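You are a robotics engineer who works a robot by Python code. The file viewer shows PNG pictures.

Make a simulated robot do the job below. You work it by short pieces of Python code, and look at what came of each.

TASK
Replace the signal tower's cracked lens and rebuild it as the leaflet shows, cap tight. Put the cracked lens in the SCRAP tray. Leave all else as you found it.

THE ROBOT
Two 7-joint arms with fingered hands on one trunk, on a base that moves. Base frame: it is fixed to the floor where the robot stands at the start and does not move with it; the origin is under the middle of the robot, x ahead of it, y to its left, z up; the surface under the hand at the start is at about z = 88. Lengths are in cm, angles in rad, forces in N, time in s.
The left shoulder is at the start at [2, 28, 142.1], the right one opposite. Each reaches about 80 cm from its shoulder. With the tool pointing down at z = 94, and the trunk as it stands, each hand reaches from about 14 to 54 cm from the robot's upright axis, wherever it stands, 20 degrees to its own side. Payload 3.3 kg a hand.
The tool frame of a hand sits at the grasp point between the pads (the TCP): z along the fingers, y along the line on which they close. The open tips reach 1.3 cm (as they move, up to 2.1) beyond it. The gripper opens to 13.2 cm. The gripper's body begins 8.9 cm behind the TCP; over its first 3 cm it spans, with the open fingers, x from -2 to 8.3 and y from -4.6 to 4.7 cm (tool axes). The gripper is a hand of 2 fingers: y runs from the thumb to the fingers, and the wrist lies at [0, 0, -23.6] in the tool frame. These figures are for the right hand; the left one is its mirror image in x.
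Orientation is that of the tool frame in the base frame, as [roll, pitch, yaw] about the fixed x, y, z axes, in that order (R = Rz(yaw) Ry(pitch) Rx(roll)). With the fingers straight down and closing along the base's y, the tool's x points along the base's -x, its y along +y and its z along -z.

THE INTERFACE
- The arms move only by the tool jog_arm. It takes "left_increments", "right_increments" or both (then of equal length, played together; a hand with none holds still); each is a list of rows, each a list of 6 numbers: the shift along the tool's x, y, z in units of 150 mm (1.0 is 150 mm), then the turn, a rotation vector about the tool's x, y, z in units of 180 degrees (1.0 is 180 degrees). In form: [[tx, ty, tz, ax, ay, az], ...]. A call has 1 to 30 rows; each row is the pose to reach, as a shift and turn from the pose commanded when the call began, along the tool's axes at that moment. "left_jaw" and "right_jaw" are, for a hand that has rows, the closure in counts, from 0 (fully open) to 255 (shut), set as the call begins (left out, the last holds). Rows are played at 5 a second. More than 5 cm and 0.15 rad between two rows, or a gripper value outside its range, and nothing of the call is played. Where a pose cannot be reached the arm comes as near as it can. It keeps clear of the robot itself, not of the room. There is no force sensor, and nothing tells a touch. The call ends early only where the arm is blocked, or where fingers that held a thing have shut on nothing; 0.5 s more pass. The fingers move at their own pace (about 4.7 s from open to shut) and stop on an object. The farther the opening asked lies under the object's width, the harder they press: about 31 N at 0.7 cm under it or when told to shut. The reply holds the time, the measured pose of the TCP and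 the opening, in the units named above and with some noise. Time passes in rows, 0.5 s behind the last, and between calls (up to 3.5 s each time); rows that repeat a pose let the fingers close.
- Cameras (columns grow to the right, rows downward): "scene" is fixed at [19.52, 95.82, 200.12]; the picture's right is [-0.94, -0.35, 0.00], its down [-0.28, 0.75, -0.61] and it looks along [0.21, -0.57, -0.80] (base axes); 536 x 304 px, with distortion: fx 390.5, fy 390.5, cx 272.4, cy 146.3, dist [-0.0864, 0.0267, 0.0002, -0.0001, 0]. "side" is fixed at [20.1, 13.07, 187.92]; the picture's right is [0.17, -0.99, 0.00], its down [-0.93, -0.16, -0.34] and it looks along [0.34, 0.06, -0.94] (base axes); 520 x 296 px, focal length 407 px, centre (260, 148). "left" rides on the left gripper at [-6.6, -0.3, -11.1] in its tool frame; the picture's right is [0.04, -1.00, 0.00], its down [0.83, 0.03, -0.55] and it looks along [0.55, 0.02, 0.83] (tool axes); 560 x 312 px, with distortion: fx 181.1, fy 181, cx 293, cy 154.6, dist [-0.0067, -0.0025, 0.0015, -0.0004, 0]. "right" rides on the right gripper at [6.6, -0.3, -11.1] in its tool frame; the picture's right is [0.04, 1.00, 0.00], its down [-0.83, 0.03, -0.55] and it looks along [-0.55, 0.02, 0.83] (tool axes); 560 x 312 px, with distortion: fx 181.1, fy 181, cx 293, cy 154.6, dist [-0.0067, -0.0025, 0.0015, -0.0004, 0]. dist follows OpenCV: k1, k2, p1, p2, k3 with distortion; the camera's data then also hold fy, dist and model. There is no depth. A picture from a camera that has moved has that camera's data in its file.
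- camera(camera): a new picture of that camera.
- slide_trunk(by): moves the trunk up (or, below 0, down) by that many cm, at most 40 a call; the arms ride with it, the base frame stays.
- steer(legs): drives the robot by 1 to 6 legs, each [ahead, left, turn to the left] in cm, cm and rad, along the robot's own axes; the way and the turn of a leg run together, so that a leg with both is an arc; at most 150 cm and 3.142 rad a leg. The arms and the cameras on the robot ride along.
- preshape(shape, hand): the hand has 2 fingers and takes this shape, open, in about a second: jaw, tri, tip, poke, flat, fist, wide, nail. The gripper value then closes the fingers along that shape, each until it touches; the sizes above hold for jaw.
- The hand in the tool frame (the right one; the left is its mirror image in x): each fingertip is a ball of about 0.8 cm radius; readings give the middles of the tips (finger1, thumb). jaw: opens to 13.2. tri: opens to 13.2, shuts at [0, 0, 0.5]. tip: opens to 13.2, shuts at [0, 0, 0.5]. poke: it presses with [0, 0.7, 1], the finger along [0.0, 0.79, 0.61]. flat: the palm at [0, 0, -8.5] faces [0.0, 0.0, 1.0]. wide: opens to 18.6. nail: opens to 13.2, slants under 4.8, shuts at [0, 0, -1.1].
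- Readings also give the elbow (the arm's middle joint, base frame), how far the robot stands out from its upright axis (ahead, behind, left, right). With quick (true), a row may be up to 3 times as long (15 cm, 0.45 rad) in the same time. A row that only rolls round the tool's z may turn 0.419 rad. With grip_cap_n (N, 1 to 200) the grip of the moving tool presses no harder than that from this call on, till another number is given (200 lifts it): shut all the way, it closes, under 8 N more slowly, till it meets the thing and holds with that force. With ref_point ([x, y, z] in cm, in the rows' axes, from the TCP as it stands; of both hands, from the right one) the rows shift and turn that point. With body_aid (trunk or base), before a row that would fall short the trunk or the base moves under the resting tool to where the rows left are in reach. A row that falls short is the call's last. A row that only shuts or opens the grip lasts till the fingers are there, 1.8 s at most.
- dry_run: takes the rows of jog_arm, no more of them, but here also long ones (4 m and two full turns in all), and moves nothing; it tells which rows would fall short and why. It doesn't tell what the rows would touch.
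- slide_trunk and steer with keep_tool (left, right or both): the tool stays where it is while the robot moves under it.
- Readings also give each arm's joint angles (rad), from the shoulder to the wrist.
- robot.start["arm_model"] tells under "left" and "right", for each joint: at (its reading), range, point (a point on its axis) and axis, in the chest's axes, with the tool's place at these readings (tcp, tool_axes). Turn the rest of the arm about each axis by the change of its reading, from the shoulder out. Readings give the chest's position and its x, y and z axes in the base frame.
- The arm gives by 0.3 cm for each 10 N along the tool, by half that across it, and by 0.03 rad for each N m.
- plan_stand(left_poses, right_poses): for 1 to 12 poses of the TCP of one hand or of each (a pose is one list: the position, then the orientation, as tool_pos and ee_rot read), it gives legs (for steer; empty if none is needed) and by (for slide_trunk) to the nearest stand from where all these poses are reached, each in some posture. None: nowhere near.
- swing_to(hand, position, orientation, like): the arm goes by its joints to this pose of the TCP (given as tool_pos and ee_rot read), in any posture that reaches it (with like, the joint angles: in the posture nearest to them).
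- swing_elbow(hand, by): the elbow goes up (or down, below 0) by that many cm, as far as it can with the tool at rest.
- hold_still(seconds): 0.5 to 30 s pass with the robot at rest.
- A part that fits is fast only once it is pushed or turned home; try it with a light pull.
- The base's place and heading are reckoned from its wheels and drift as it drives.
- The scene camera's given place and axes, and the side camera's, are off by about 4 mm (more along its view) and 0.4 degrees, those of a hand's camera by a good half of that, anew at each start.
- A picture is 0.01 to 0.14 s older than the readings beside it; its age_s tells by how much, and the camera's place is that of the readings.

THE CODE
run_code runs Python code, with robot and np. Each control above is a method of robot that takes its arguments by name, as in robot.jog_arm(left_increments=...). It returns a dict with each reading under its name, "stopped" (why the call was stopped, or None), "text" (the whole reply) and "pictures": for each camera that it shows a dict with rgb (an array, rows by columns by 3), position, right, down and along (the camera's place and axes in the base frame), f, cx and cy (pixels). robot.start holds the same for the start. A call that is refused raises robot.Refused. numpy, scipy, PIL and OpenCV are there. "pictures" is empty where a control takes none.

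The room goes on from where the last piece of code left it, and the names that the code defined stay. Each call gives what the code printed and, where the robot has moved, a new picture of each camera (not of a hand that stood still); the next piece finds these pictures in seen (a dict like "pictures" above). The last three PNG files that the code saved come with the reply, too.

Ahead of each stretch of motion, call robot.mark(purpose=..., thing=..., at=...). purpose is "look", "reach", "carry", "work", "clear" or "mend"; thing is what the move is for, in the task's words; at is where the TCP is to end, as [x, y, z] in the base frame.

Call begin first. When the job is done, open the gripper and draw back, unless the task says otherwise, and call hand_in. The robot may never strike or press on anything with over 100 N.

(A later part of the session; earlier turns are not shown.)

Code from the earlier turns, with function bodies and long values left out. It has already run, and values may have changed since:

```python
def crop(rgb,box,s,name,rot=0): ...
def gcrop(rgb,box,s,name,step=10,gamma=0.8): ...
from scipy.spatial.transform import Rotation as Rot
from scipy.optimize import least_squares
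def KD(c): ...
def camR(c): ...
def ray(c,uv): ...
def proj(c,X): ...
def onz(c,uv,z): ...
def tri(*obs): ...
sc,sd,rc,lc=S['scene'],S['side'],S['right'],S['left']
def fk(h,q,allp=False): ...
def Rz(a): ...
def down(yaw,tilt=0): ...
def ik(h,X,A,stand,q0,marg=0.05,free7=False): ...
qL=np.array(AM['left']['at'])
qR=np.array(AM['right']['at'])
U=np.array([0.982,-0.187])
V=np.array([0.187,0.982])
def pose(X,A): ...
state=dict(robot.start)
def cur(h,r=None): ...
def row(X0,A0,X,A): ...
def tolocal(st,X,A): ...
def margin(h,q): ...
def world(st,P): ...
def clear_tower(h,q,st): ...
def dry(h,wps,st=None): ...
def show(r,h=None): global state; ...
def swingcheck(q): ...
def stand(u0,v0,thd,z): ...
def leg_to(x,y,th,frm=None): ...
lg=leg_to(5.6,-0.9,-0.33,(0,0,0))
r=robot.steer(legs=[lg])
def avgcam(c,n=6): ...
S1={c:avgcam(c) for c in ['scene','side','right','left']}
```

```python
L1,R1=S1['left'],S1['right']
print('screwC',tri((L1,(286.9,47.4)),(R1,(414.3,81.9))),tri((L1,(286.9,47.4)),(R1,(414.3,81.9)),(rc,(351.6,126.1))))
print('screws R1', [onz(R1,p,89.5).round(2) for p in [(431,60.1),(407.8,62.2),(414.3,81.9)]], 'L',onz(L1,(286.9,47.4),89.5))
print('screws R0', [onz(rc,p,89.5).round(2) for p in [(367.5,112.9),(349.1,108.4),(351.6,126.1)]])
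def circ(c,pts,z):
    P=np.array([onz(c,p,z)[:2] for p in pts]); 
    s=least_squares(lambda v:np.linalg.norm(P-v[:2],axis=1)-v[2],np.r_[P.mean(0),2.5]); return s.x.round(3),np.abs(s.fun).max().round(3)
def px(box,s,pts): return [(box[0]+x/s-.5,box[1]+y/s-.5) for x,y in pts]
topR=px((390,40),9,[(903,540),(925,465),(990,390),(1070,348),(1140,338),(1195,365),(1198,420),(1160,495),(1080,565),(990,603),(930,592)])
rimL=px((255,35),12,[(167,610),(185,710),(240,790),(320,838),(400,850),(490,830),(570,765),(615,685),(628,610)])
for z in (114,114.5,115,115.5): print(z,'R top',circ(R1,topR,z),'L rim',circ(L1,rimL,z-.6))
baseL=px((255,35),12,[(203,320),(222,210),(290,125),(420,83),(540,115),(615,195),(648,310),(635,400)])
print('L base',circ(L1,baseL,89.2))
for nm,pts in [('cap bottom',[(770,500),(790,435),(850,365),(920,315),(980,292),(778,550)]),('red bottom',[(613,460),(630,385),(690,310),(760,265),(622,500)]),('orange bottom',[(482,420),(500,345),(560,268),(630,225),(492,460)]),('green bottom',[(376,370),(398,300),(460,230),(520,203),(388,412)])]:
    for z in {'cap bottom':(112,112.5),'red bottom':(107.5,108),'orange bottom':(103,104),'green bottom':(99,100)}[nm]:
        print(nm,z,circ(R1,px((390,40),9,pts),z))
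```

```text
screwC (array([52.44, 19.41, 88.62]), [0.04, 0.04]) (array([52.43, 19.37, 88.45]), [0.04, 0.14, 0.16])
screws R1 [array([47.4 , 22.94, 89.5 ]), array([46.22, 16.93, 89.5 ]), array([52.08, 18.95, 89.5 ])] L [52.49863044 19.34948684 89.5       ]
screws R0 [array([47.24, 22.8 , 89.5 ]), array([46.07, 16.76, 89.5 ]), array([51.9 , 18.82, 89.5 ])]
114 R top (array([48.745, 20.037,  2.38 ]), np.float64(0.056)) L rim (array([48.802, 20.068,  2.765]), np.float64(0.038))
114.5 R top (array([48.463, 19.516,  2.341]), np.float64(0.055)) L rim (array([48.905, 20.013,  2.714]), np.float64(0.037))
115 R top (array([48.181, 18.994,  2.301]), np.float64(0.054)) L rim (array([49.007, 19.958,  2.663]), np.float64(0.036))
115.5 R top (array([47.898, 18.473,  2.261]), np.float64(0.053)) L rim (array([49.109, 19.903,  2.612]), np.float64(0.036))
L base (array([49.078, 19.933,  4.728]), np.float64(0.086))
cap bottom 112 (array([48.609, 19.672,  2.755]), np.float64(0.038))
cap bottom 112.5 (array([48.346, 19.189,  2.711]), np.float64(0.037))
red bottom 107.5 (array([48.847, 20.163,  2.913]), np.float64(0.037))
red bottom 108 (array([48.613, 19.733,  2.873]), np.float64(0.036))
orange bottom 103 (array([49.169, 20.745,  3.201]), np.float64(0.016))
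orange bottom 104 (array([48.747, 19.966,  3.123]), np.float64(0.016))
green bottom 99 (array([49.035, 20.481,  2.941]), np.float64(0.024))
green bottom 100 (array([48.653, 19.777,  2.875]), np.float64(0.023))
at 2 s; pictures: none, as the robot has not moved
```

```python
from scipy.interpolate import PchipInterpolator
cmd={}   # commanded pose as x,y,z,yaw,tilt
cmd['left']=np.array([48.22,19.47,129.4,2.815-np.pi,0])
def path(h,wps,v=3.0,w=0.14,wz=0.38,n=None,ease=True):
    W=np.array([cmd[h]]+[np.array(p,float) for p in wps])
    d=np.diff(W,axis=0)
    seg=np.maximum(np.linalg.norm(d[:,:3],axis=1)/v,np.linalg.norm(d[:,3:],axis=1)/w)+1e-6
    s=np.r_[0,np.cumsum(seg)]
    if n is None: n=max(1,int(np.ceil(s[-1]*(1.25 if ease else 1))))
    t=np.arange(1,n+1)/n
    if ease: t=0.55*t+0.45*(3*t**2-2*t**3)
    return PchipInterpolator(s,W)(t*s[-1])
def torows(h,Pp):
    c=cmd[h]; A0=down(c[3],c[4]); rows=[]; prev=np.zeros(3)
    for p in Pp:
        rv=Rot.from_matrix(A0.T@down(p[3],p[4])).as_rotvec(); n=np.linalg.norm(rv)
        if n>1e-6: rv=min([rv*(n+k*2*np.pi)/n for k in (-1,0,1)],key=lambda x:np.linalg.norm(x-prev))
        prev=rv; rows.append(np.round(np.r_[A0.T@(p[:3]-c[:3])/15,rv/np.pi],7).tolist())
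    return rows
def play(jaw={},extra={},**hp):
    kw=dict(extra)
    for h,Pp in hp.items(): kw[h+'_increments']=torows(h,Pp)
    for h,j in jaw.items(): kw[h+'_jaw']=int(j)
    r=robot.jog_arm(**kw)
    for h,Pp in hp.items():
        cmd[h]=np.array(Pp[-1],float); show(r,h)
        X,A=cur(h,r); print('   err',(X-cmd[h][:3]).round(2),Rot.from_matrix(A@down(*cmd[h][3:]).T).as_rotvec().round(3))
    extra_lines=[l for l in r['text'].split('\n') if not l.startswith(('left_','right_','clock','trunk','robot x','stands','chest'))]
    if extra_lines: print(extra_lines)
    return r
def cnt(wd): return int(round(255*(1-wd/13.2)))
Pp=path('left',[[48.8,20.0,118.5,-1.1,0]])
print(len(Pp),robot.dry_run(left_increments=torows('left',list(Pp)+[np.array([48.8,20,114,-1.1+a,0]) for a in np.arange(0,5.7,.4)]))['text'])
robot.mark(purpose='reach',thing="signal tower's cap",at=[48.8,20.0,114.1])
r=play(left=Pp,jaw={'left':cnt(8)})
```

```text
7 every row is in reach
left fingertips at the last pose, as now bent (base frame): [[55.9, 18.4, 113.7], [41.3, 21.6, 113.7]]
stopped: None clock 4.4
left [48.58, 19.83, 118.77] [-3.14, 0.005, 2.038] w 7.77 [[0.0, 4.83, 0.51], [-0.02, -4.8, 0.45]] [-0.737, 2.421, 0.654, 2.098, -1.023, 0.367, -2.719]
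   err [-0.22 -0.17  0.27] [-0.005 -0.001 -0.004]
["left joints allow a turn about the tool's z of: [0.175, -5.76]"]
at 4 s; pictures: scene, left, side
```

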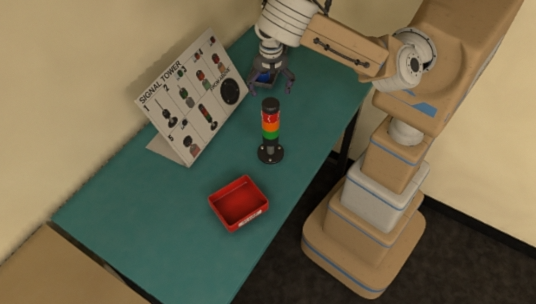

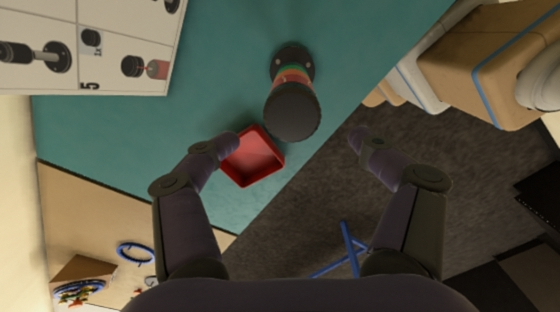

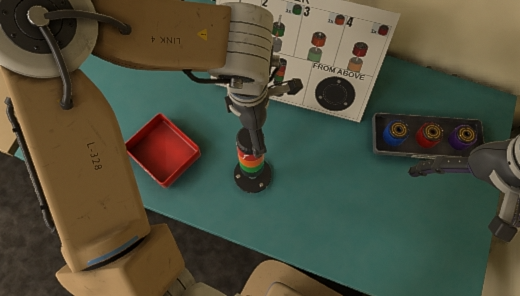

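```python
L2=avgcam('left');R2=avgcam('right')
print(r['pictures'].keys(), L2['position'], r['pictures']['left']['position'] if 'left' in r['pictures'] else None)
# camera mount in tool frame from start data
MT={}
for h in ('left','right'):
    X,A=cur(h,robot.start); c=robot.start['pictures'][h]; MT[h]=(A.T@(c['position']-X),camR(c)@A); print(h,MT[h])
def toolfromcam(h,c):
    A=camR(c).T@MT[h][1]; return c['position']-A@MT[h][0],A
print(toolfromcam('left',L2))
gcrop(L2['rgb'],(245,35,345,150),9,'a.png')
gcrop(R2['rgb'],(420,20,560,160),7,'b.png')
```

```text
dict_keys([]) [ 51.23  14.07 129.83] None
left (array([ -6.52979142,  -0.34931173, -11.19014322]), array([[ 0.04075537, -0.99916901,  0.00054653],
       [ 0.83301108,  0.03367585, -0.55223046],
       [ 0.55175315,  0.02296163,  0.83369132]]))
right (array([  6.62171301,  -0.4574    , -10.98705157]), array([[ 0.04245106,  0.99909495,  0.0026811 ],
       [-0.832211  ,  0.03684486, -0.5532335 ],
       [-0.55283158,  0.0212541 ,  0.83302191]]))
(array([ 48.59725895,  20.01574913, 118.61856647]), array([[-0.45112782,  0.89245934,  0.00011465],
       [ 0.89245364,  0.45112539, -0.00351831],
       [-0.00319167, -0.00148489, -0.9999938 ]]))
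at 4 s; pictures: a.png, b.png
```

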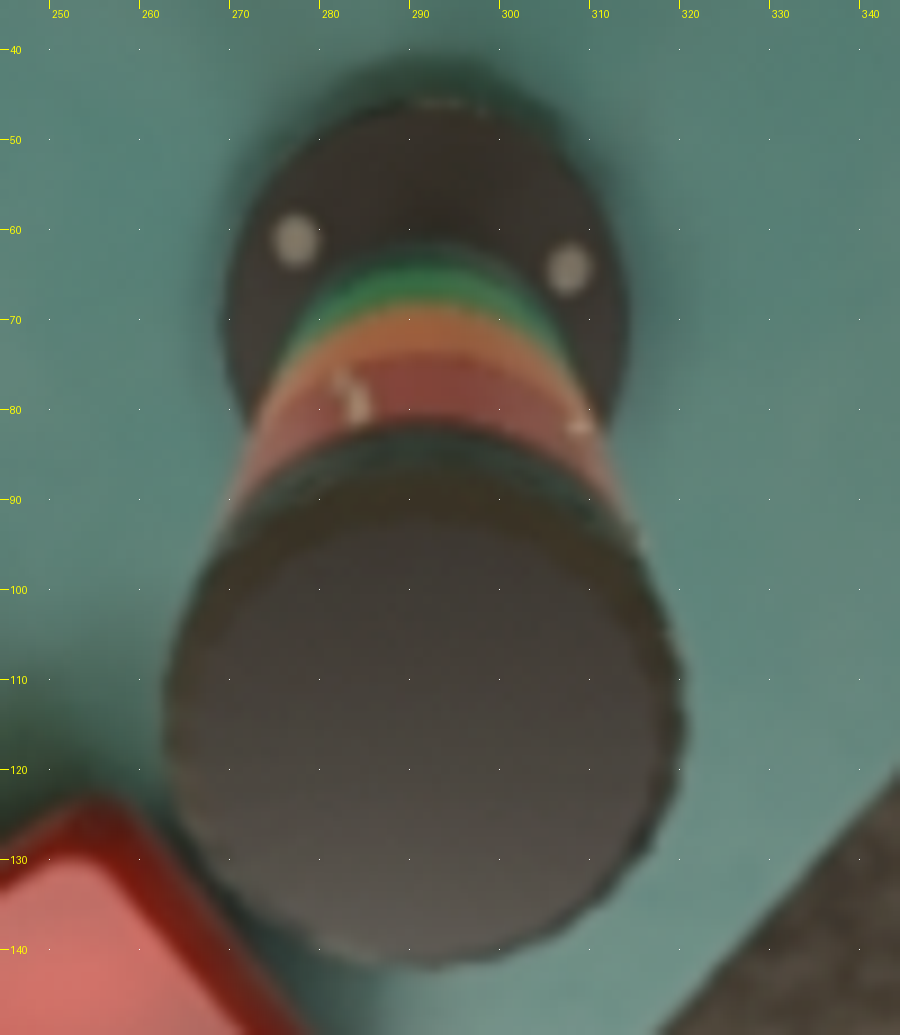

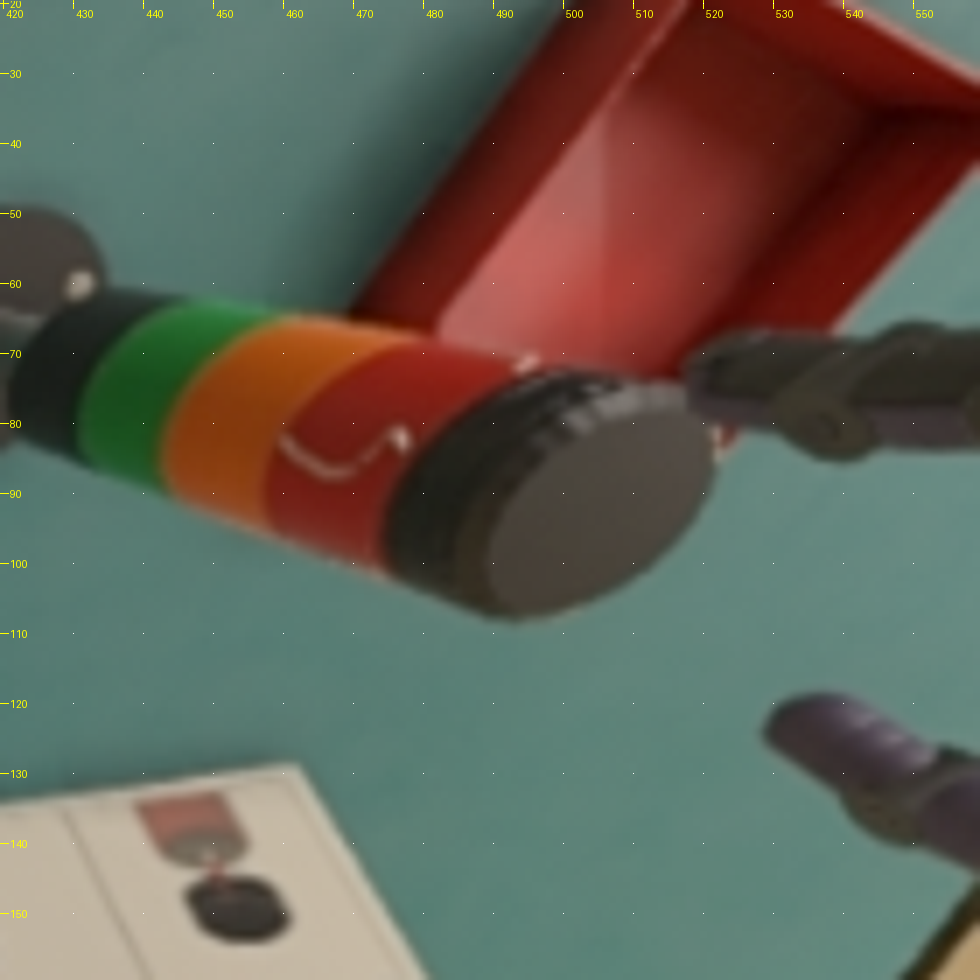

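```python
rim2=px((245,35),9,[(163,720),(175,800),(215,875),(280,932),(360,962),(440,968),(530,948),(610,895),(665,820),(687,720),(672,630),(420,468)])
top2=px((245,35),9,[(420,518),(320,540),(240,600),(195,700),(520,540),(610,610),(655,720)])
bot2=px((245,35),9,[(420,418),(340,432),(270,470),(230,515),(500,432),(580,478)])
for z in (113.5,114,114.5): print(z,'L2 rim',circ(L2,rim2,z-.6),'L1 rim',circ(L1,rimL,z-.6),'top',circ(L2,top2,z),'bot',circ(L2,bot2,z-2.4))
print(onz(L2,(277.4,61.2),89),onz(L2,(307.7,64.5),89),onz(L1,(286.9,47.4),89))
from PIL import ImageDraw
def overlay(c,box,s,name,curves,gamma=.7):
    im=gcrop(c['rgb'],box,s,None,gamma=gamma); d=ImageDraw.Draw(im)
    for P3 in curves:
        for u,v in proj(c,P3):
            x=(u-box[0]+.5)*s;y=(v-box[1]+.5)*s; d.ellipse([x-1,y-1,x+1,y+1],fill=(0,255,255))
    if name: im.save(name)
    return im
def ring(xy,z,rad,n=48):
    a=np.linspace(0,2*np.pi,n,endpoint=False); return np.c_[xy[0]+rad*np.cos(a),xy[1]+rad*np.sin(a),np.full(n,z)]
def ball(c,X,rad=.8):
    d=X-c['position']; d/=np.linalg.norm(d); e1=np.cross(d,[0.3,0.2,1]); e1/=np.linalg.norm(e1); e2=np.cross(d,e1); a=np.linspace(0,2*np.pi,30)[:,None]
    return X+rad*(np.cos(a)*e1+np.sin(a)*e2)
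MT['left']=(np.array([-6.6,-0.33,-11.1]),MT['left'][1]); MT['right']=(np.array([6.6,-0.33,-11.1]),MT['right'][1])
X,A=toolfromcam('left',L2); print(X)
tips=[X+A@np.array(t) for t in state['left_fingertips']]
overlay(L2,(190,70,400,180),6,'a.png',[ball(L2,t) for t in tips]+[ring((48.85,20.0),113.6,2.72),ring((48.85,20.0),111.7,2.72)])
overlay(R2,(460,50,560,140),10,'b.png',[ball(R2,t) for t in tips]+[ring((48.85,20.0),114.2,2.35),ring((48.85,20.0),111.7,2.72)])
X,A=toolfromcam('right',R2)
overlay(R2,(160,110,430,180),5,'c.png',[ball(R2,X+A@np.array(t)) for t in state['right_fingertips']])
```

```text
113.5 L2 rim (array([48.579, 20.199,  2.873]), np.float64(0.037)) L1 rim (array([48.7  , 20.123,  2.815]), np.float64(0.038)) top (array([48.614, 20.13 ,  2.455]), np.float64(0.011)) bot (array([48.701, 20.002,  2.762]), np.float64(0.012))
114 L2 rim (array([48.657, 20.018,  2.788]), np.float64(0.035)) L1 rim (array([48.802, 20.068,  2.765]), np.float64(0.038)) top (array([48.694, 19.944,  2.38 ]), np.float64(0.011)) bot (array([48.769, 19.843,  2.688]), np.float64(0.011))
114.5 L2 rim (array([48.736, 19.837,  2.703]), np.float64(0.034)) L1 rim (array([48.905, 20.013,  2.714]), np.float64(0.037)) top (array([48.774, 19.759,  2.305]), np.float64(0.01)) bot (array([48.836, 19.685,  2.615]), np.float64(0.011))
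[52.30390136 19.22483086 89.        ] [46.46040477 17.22727787 89.        ] [52.48038887 19.37162998 89.        ]
[ 48.54834064  20.07001217 118.70851372]
at 4 s; pictures: a.png, b.png, c.png
```

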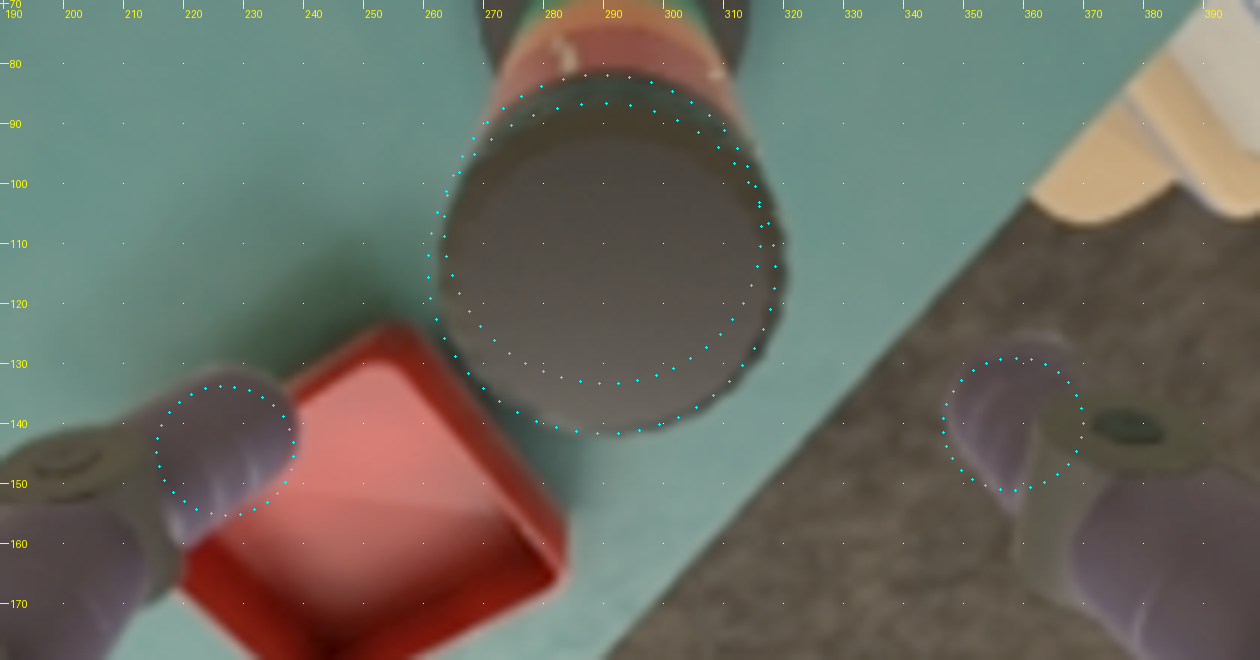

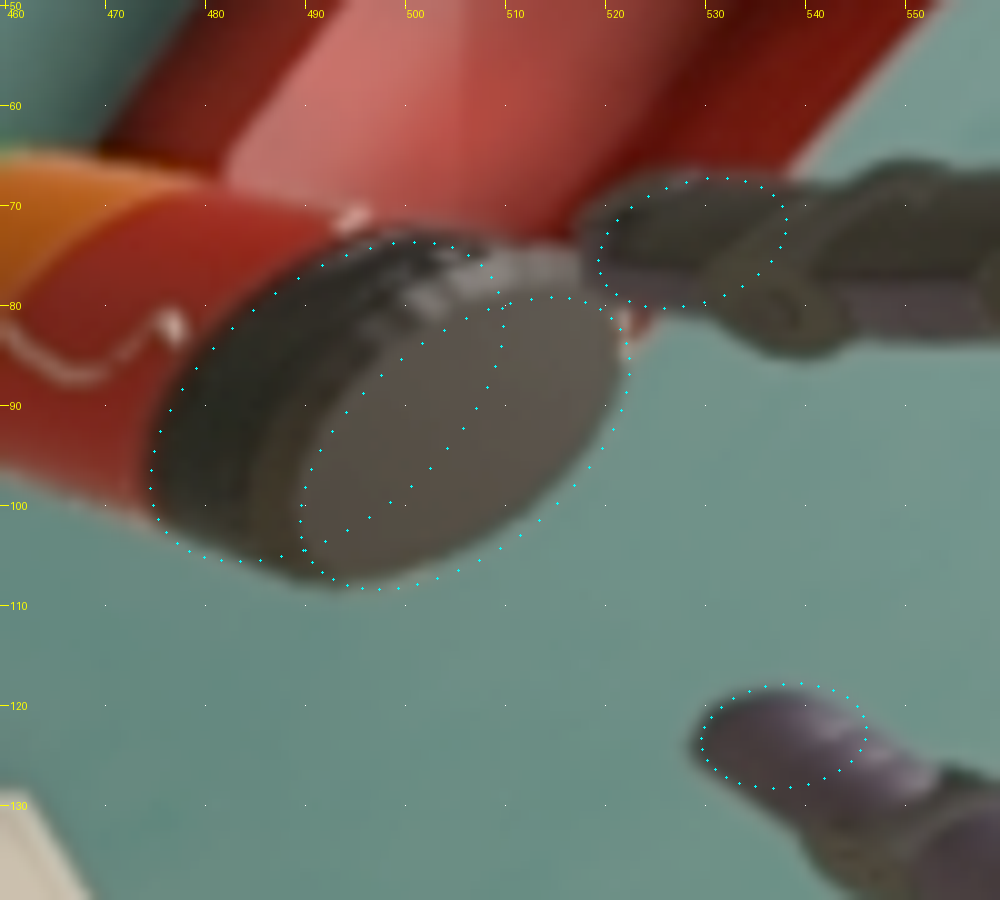

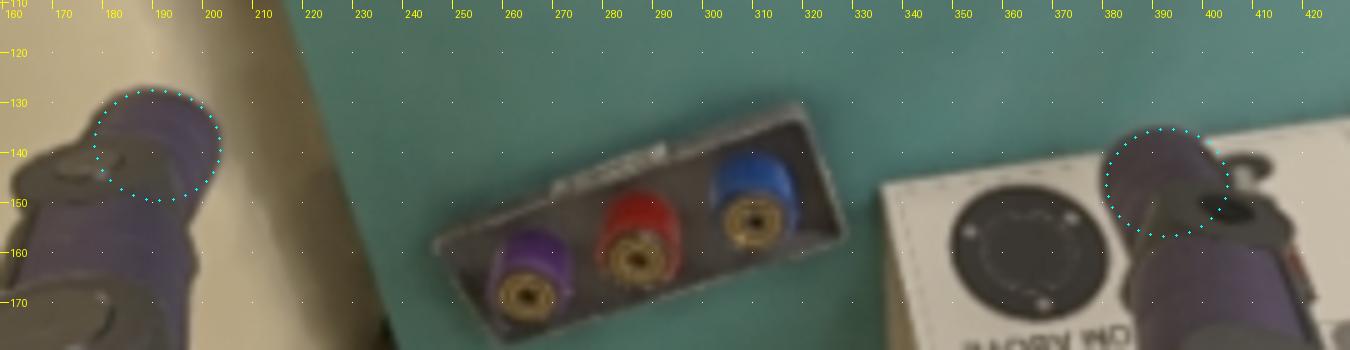

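```python
cmd['left']=np.array([48.58,19.98,118.7,-1.102,0])
robot.mark(purpose='reach',thing="signal tower's cap",at=[48.63,20.05,113.15])
r=play(left=path('left',[[48.63,20.05,113.15,-1.15,0]],v=1.8))
r=play(left=[cmd['left']],jaw={'left':cnt(4.2)})
```

```text
stopped: None clock 5.5
left [48.77, 19.99, 113.33] [-3.141, -0.004, 1.991] w 7.77 [[0.0, 4.83, 0.51], [-0.02, -4.8, 0.45]] [-0.906, 2.424, 0.637, 2.077, -0.953, 0.215, -2.77]
   err [ 0.14 -0.06  0.18] [ 0.003  0.002 -0.001]
["left joints allow a turn about the tool's z of: [0.175, -5.76]"]
stopped: None clock 6.6
left [48.75, 19.97, 113.29] [-3.141, 0.0, 1.993] w 4.96 [[-0.03, 3.19, 0.55], [-0.03, -3.28, 0.35]] [-0.908, 2.423, 0.637, 2.079, -0.951, 0.213, -2.768]
   err [ 0.12 -0.08  0.14] [-0.     0.001  0.001]
["left joints allow a turn about the tool's z of: [0.175, -5.76]"]
at 7 s; pictures: scene, left, side
```

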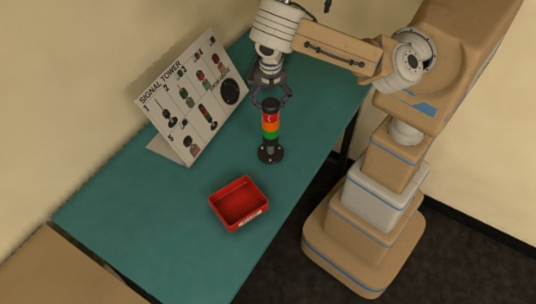

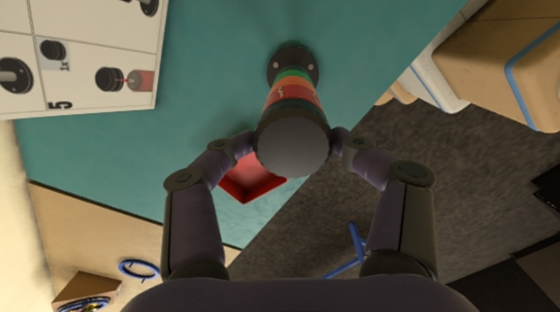

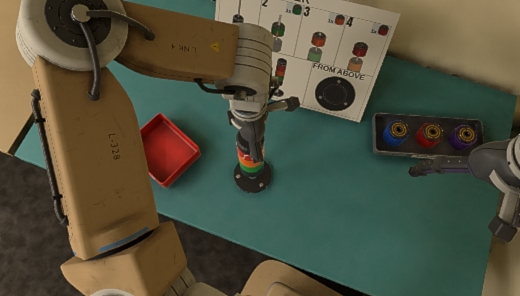

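```python
L3=avgcam('left');R3=avgcam('right');C3=avgcam('scene')
X,A=toolfromcam('left',L3); print(X)
tips=[X+A@np.array(t) for t in state['left_fingertips']]
overlay(L3,(215,35,375,190),6,'a.png',[ball(L3,t) for t in tips]+[ring(X[:2],113.6,2.72)])
overlay(R3,(440,40,560,140),9,'b.png',[])
gcrop(C3['rgb'],(240,80,300,170),10,'c.png')
```

```text
[ 48.69890841  20.09929946 113.22916286]
at 7 s; pictures: a.png, b.png, c.png
```

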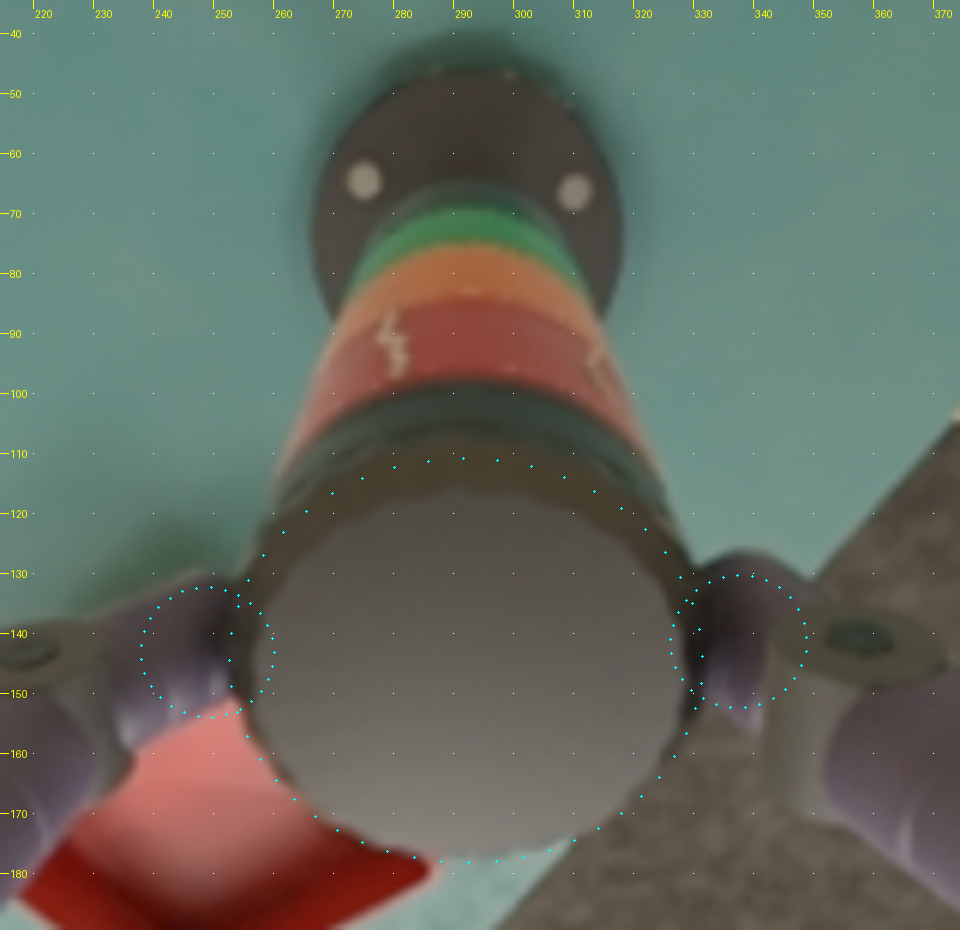

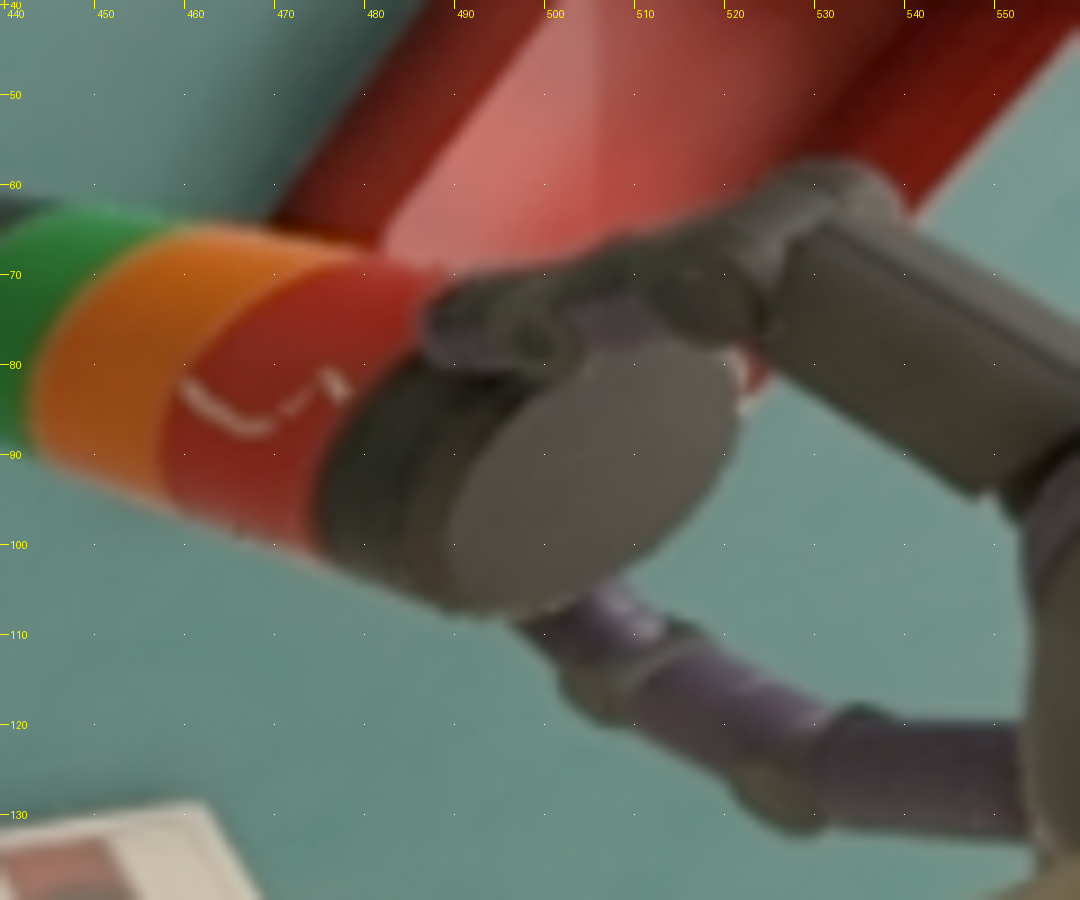

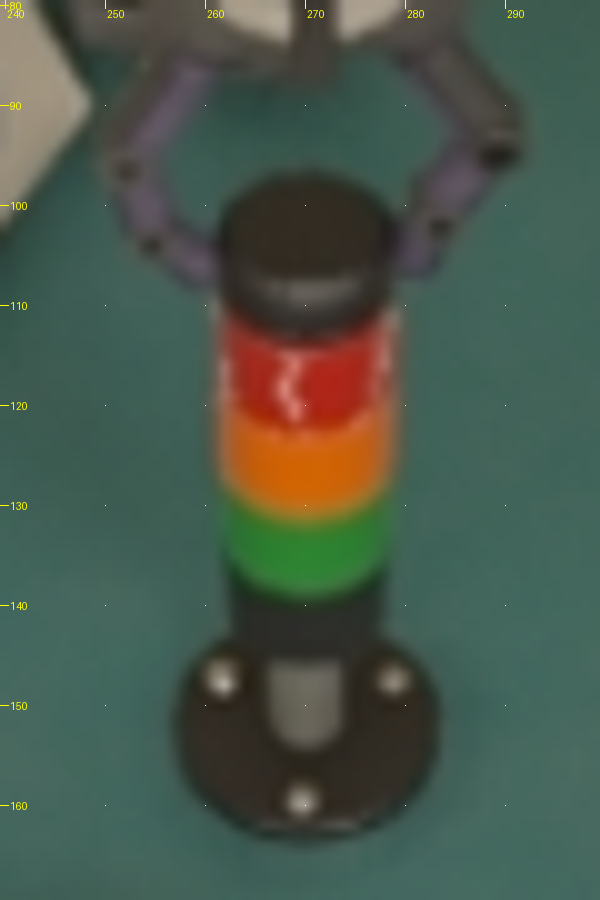

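```python
capgrip=cmd['left'].copy()
robot.mark(purpose='work',thing="signal tower's cap (unscrew)",at=[48.63,20.05,113.5])
Pp=[capgrip+np.array([0,0,0.05*a,a,0]) for a in (0.15,0.4,0.7,1.05,1.4,1.75,2.1,2.4)]
r=play(left=Pp)
L4=avgcam('left');R4=avgcam('right');C4=avgcam('scene')
print(toolfromcam('left',L4)[0])
overlay(L4,(215,35,375,190),6,'a.png',[])
overlay(R4,(440,40,560,140),9,'b.png',[])
gcrop(C4['rgb'],(240,80,300,170),10,'c.png')
```

```text
stopped: None clock 8.6
left [48.93, 20.03, 113.22] [3.141, -0.002, -1.884] w 4.93 [[-0.03, 3.19, 0.55], [-0.03, -3.28, 0.35]] [-0.988, 2.349, 0.791, 2.072, -1.084, 0.187, -0.387]
   err [ 0.3  -0.02 -0.05] [-0.002  0.001  0.008]
["left joints allow a turn about the tool's z of: [2.618, -3.316]"]
[ 48.64860287  20.0922506  113.19697436]
at 9 s; pictures: scene, left, side, a.png, b.png, c.png
```

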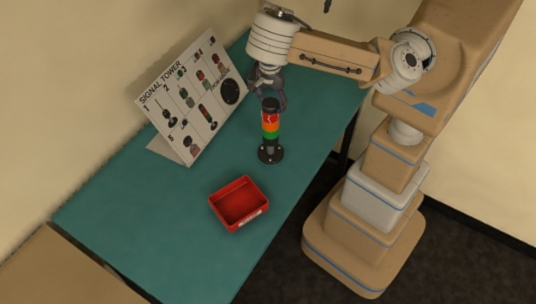

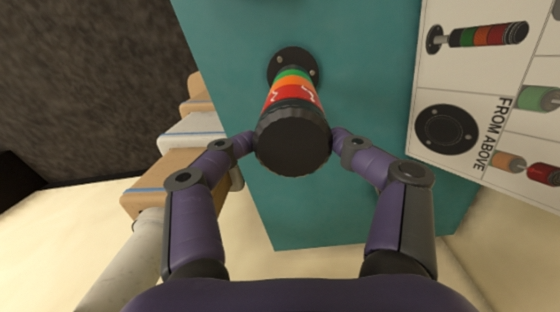

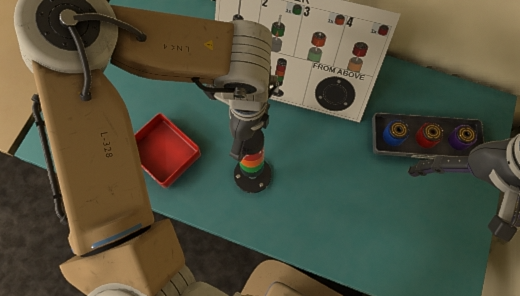

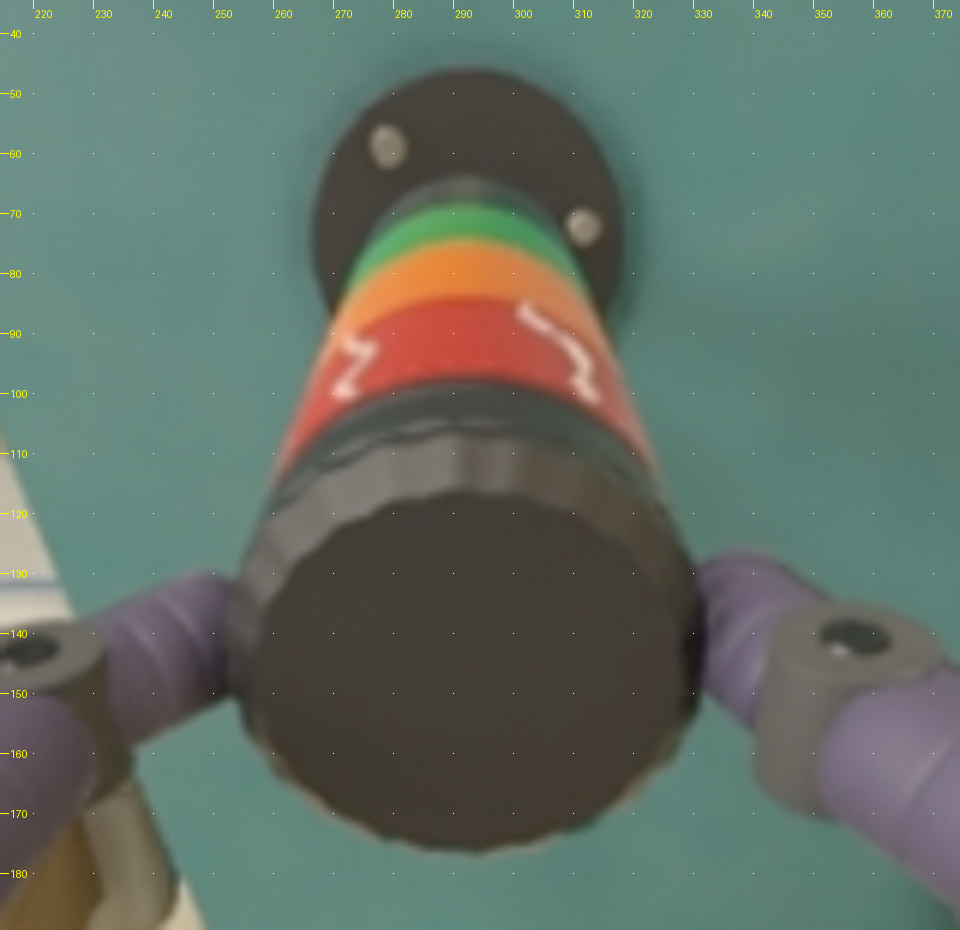

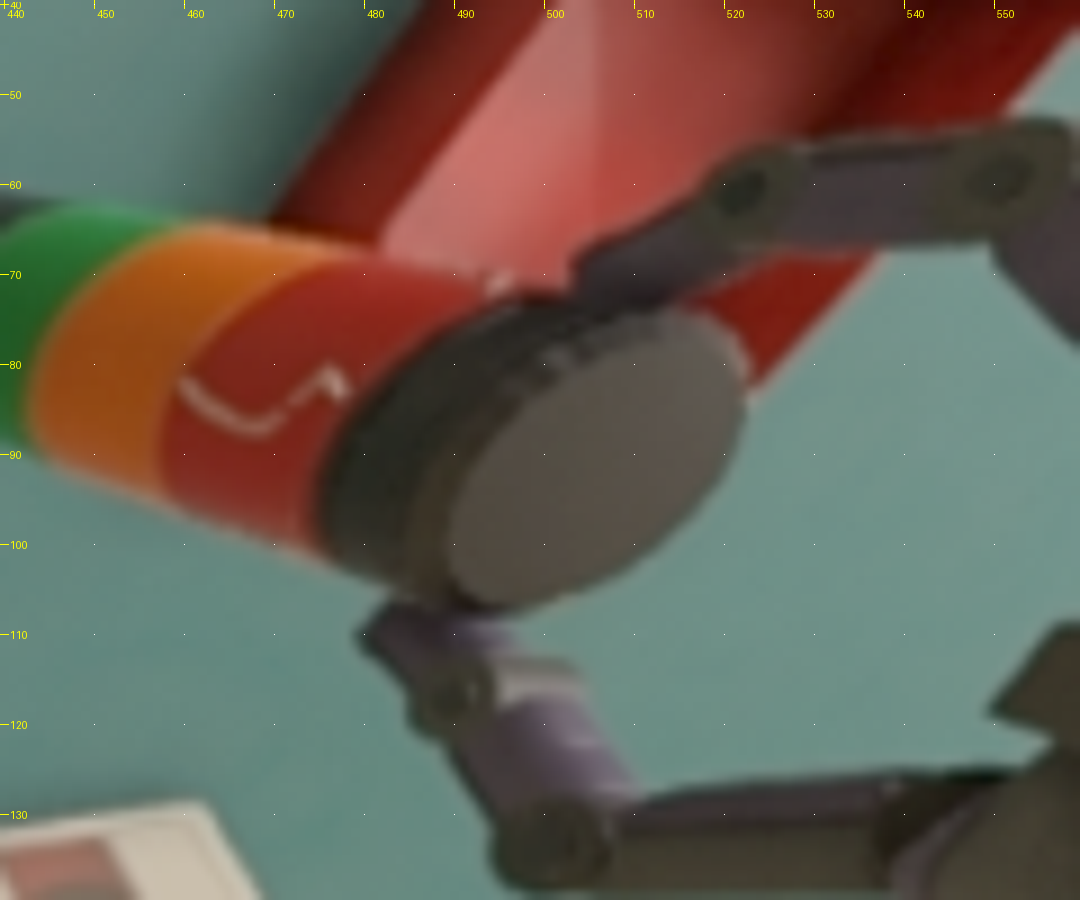

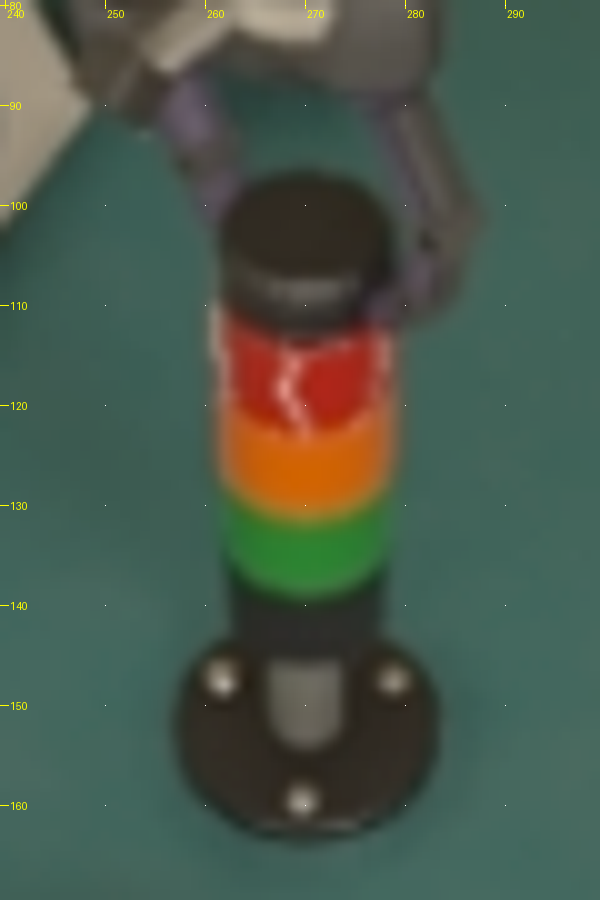

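```python
robot.mark(purpose='work',thing="signal tower's cap (unscrew)",at=[48.63,20.05,113.85])
Pp=[capgrip+np.array([0,0,0.05*a,a,0]) for a in (2.65,3.0,3.35,3.7,4.05,4.4,4.75,5.1,5.4,5.65)]+[capgrip+np.array([0,0,0.7,5.65,0])]
r=play(left=Pp)
L5=avgcam('left');R5=avgcam('right');C5=avgcam('scene')
print(toolfromcam('left',L5)[0])
overlay(L5,(215,35,375,190),6,'a.png',[])
overlay(R5,(440,40,560,140),9,'b.png',[])
gcrop(C5['rgb'],(240,80,300,170),10,'c.png')
```

```text
stopped: None clock 11.2
left [48.62, 20.12, 113.31] [-3.136, 0.001, 1.356] w 4.89 [[-0.03, 3.19, 0.55], [-0.03, -3.28, 0.35]] [-0.995, 2.349, 0.815, 2.07, -1.107, 0.195, 2.857]
   err [-0.01  0.07 -0.54] [ 0.     0.006 -0.002]
["left joints allow a turn about the tool's z of: [5.934, -0.175]"]
[ 48.64686095  20.07703747 113.42719398]
at 11 s; pictures: scene, left, side, a.png, b.png, c.png
```

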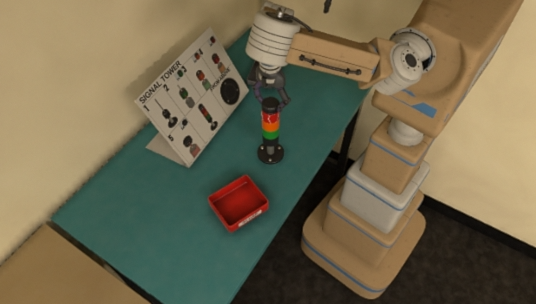

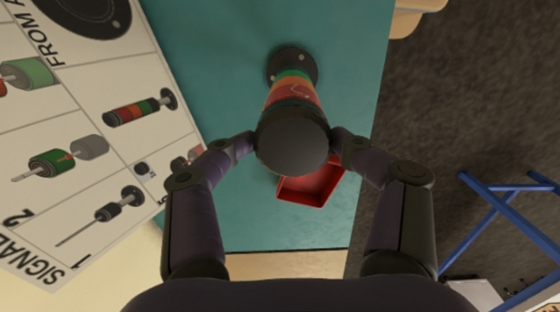

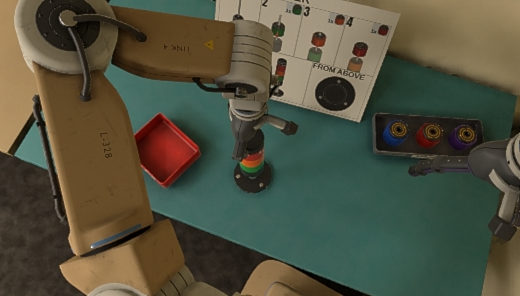

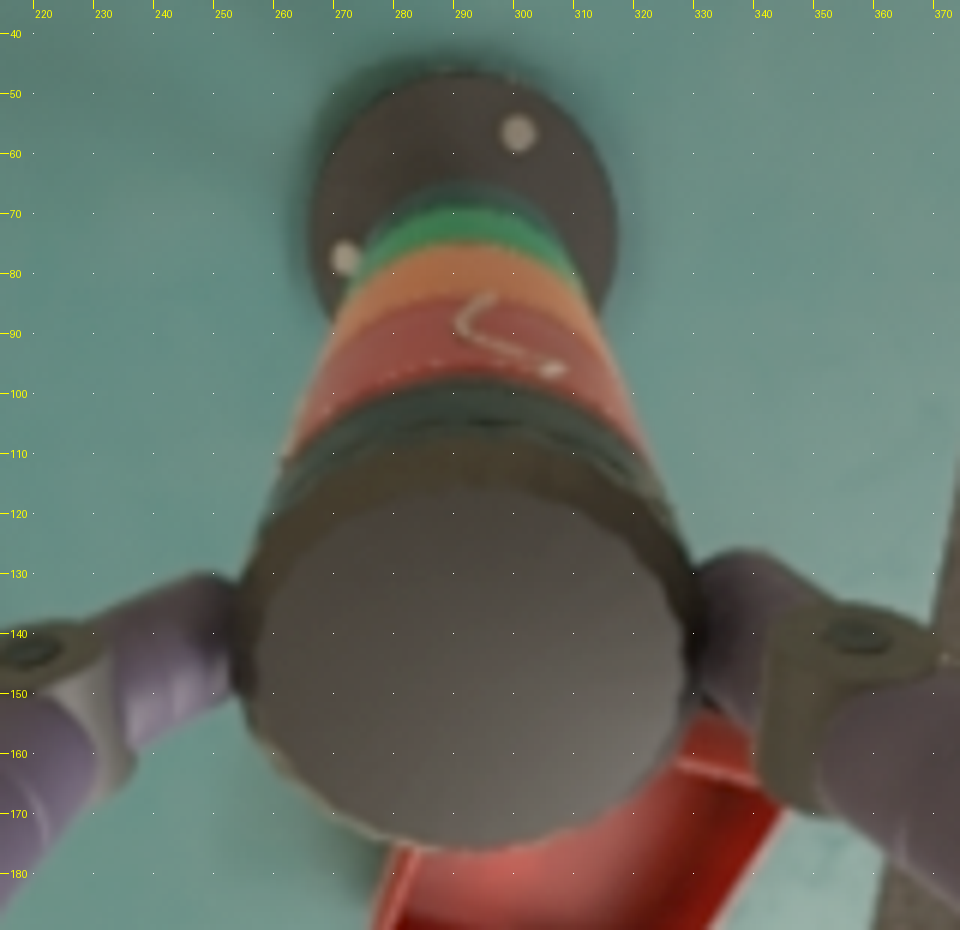

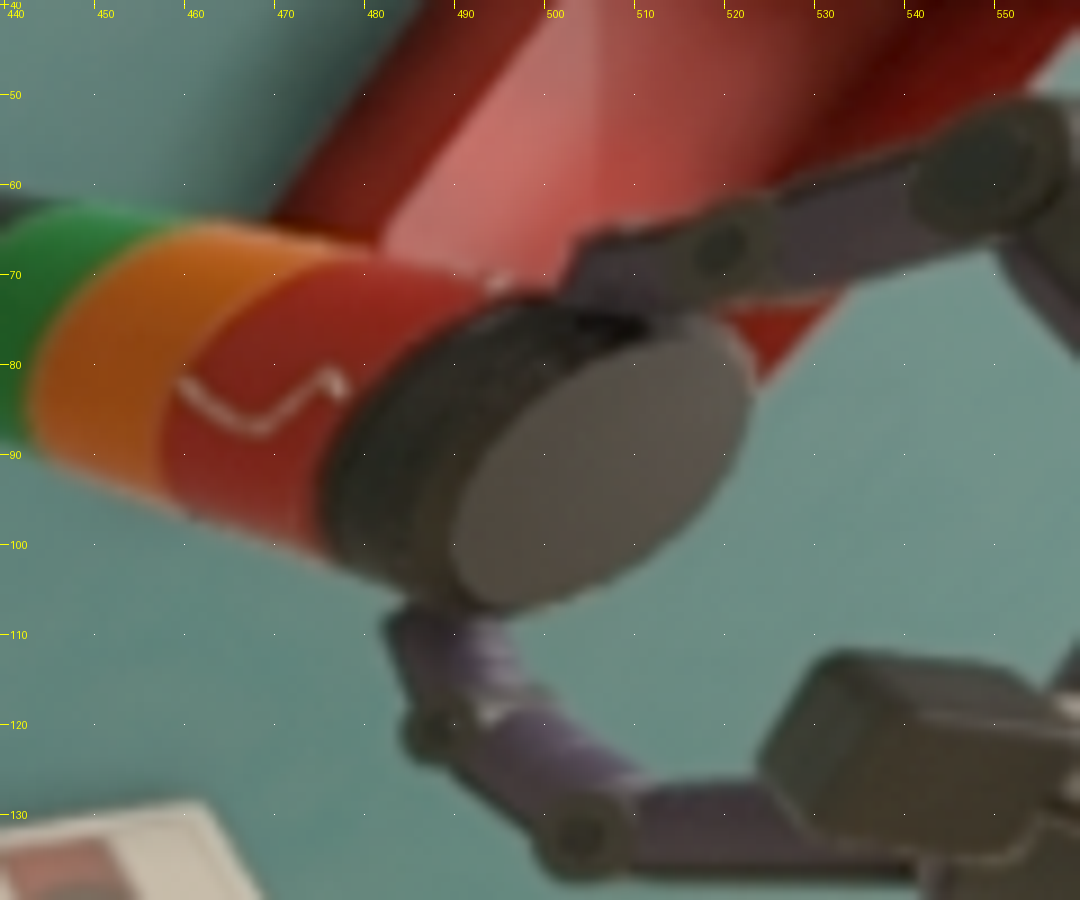

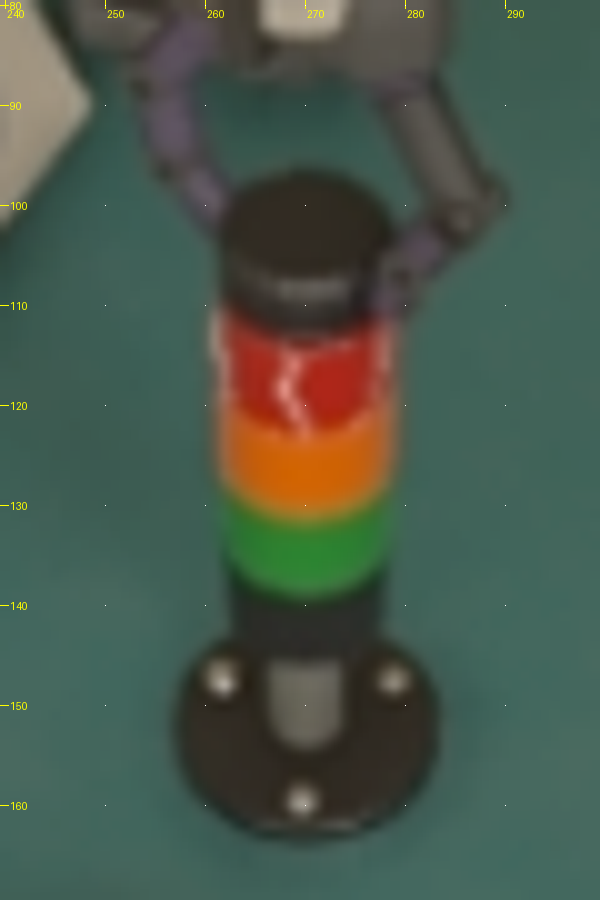

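```python
def roll(base,a0,a1,z0,z1,step=0.38):
    n=int(np.ceil(abs(a1-a0)/step))+1
    wgt=np.ones(n); wgt[0]=wgt[-1]=.5; t=np.cumsum(wgt)/wgt.sum()
    return [base+np.array([0,0,z0+(z1-z0)*s,a0+(a1-a0)*s,0]) for s in t]
robot.mark(purpose='work',thing="signal tower's cap (new grip to go on unscrewing)",at=[48.63,20.05,113.2])
r=play(left=[capgrip+np.array([0,0,0.15,5.65,0])],jaw={'left':cnt(6.8)})
print(r['left_width'])
if r['left_width']<6: r=play(left=[cmd['left']],jaw={'left':cnt(6.8)})
r=play(left=roll(capgrip,5.65,0,0.15,0.05))
r=play(left=[cmd['left']],jaw={'left':cnt(4.2)})
L6=avgcam('left',3);R6=avgcam('right')
print(toolfromcam('left',L6)[0])
overlay(L6,(215,35,375,190),6,'a.png',[])
overlay(R6,(440,40,560,140),9,'b.png',[])
```

```text
stopped: None clock 11.9
left [48.67, 19.81, 113.45] [-3.139, 0.001, 1.354] w 6.0 [[-0.03, 3.84, 0.46], [-0.04, -3.83, 0.4]] [-1.019, 2.337, 0.85, 2.063, -1.133, 0.187, 2.845]
   err [ 0.04 -0.24  0.15] [-0.     0.003 -0.004]
["left joints allow a turn about the tool's z of: [5.934, -0.175]"]
6.0
stopped: None clock 15.9
left [48.51, 20.02, 113.17] [3.141, -0.001, 1.993] w 6.73 [[0.01, 4.11, 0.45], [0.02, -4.29, 0.37]] [-0.845, 2.487, 0.52, 2.089, -0.84, 0.234, -2.744]
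   err [-0.12 -0.03 -0.03] [ 0.001 -0.     0.001]
["left joints allow a turn about the tool's z of: [0.175, -5.76]"]
stopped: None clock 16.9
left [48.52, 20.03, 113.15] [-3.14, -0.001, 1.995] w 4.9 [[-0.06, 3.2, 0.46], [0.02, -3.12, 0.35]] [-0.845, 2.485, 0.52, 2.089, -0.838, 0.234, -2.744]
   err [-0.11 -0.02 -0.05] [0.    0.002 0.003]
["left joints allow a turn about the tool's z of: [0.175, -5.76]"]
[ 48.61449375  20.21256091 113.13746226]
at 17 s; pictures: scene, left, side, a.png, b.png
```

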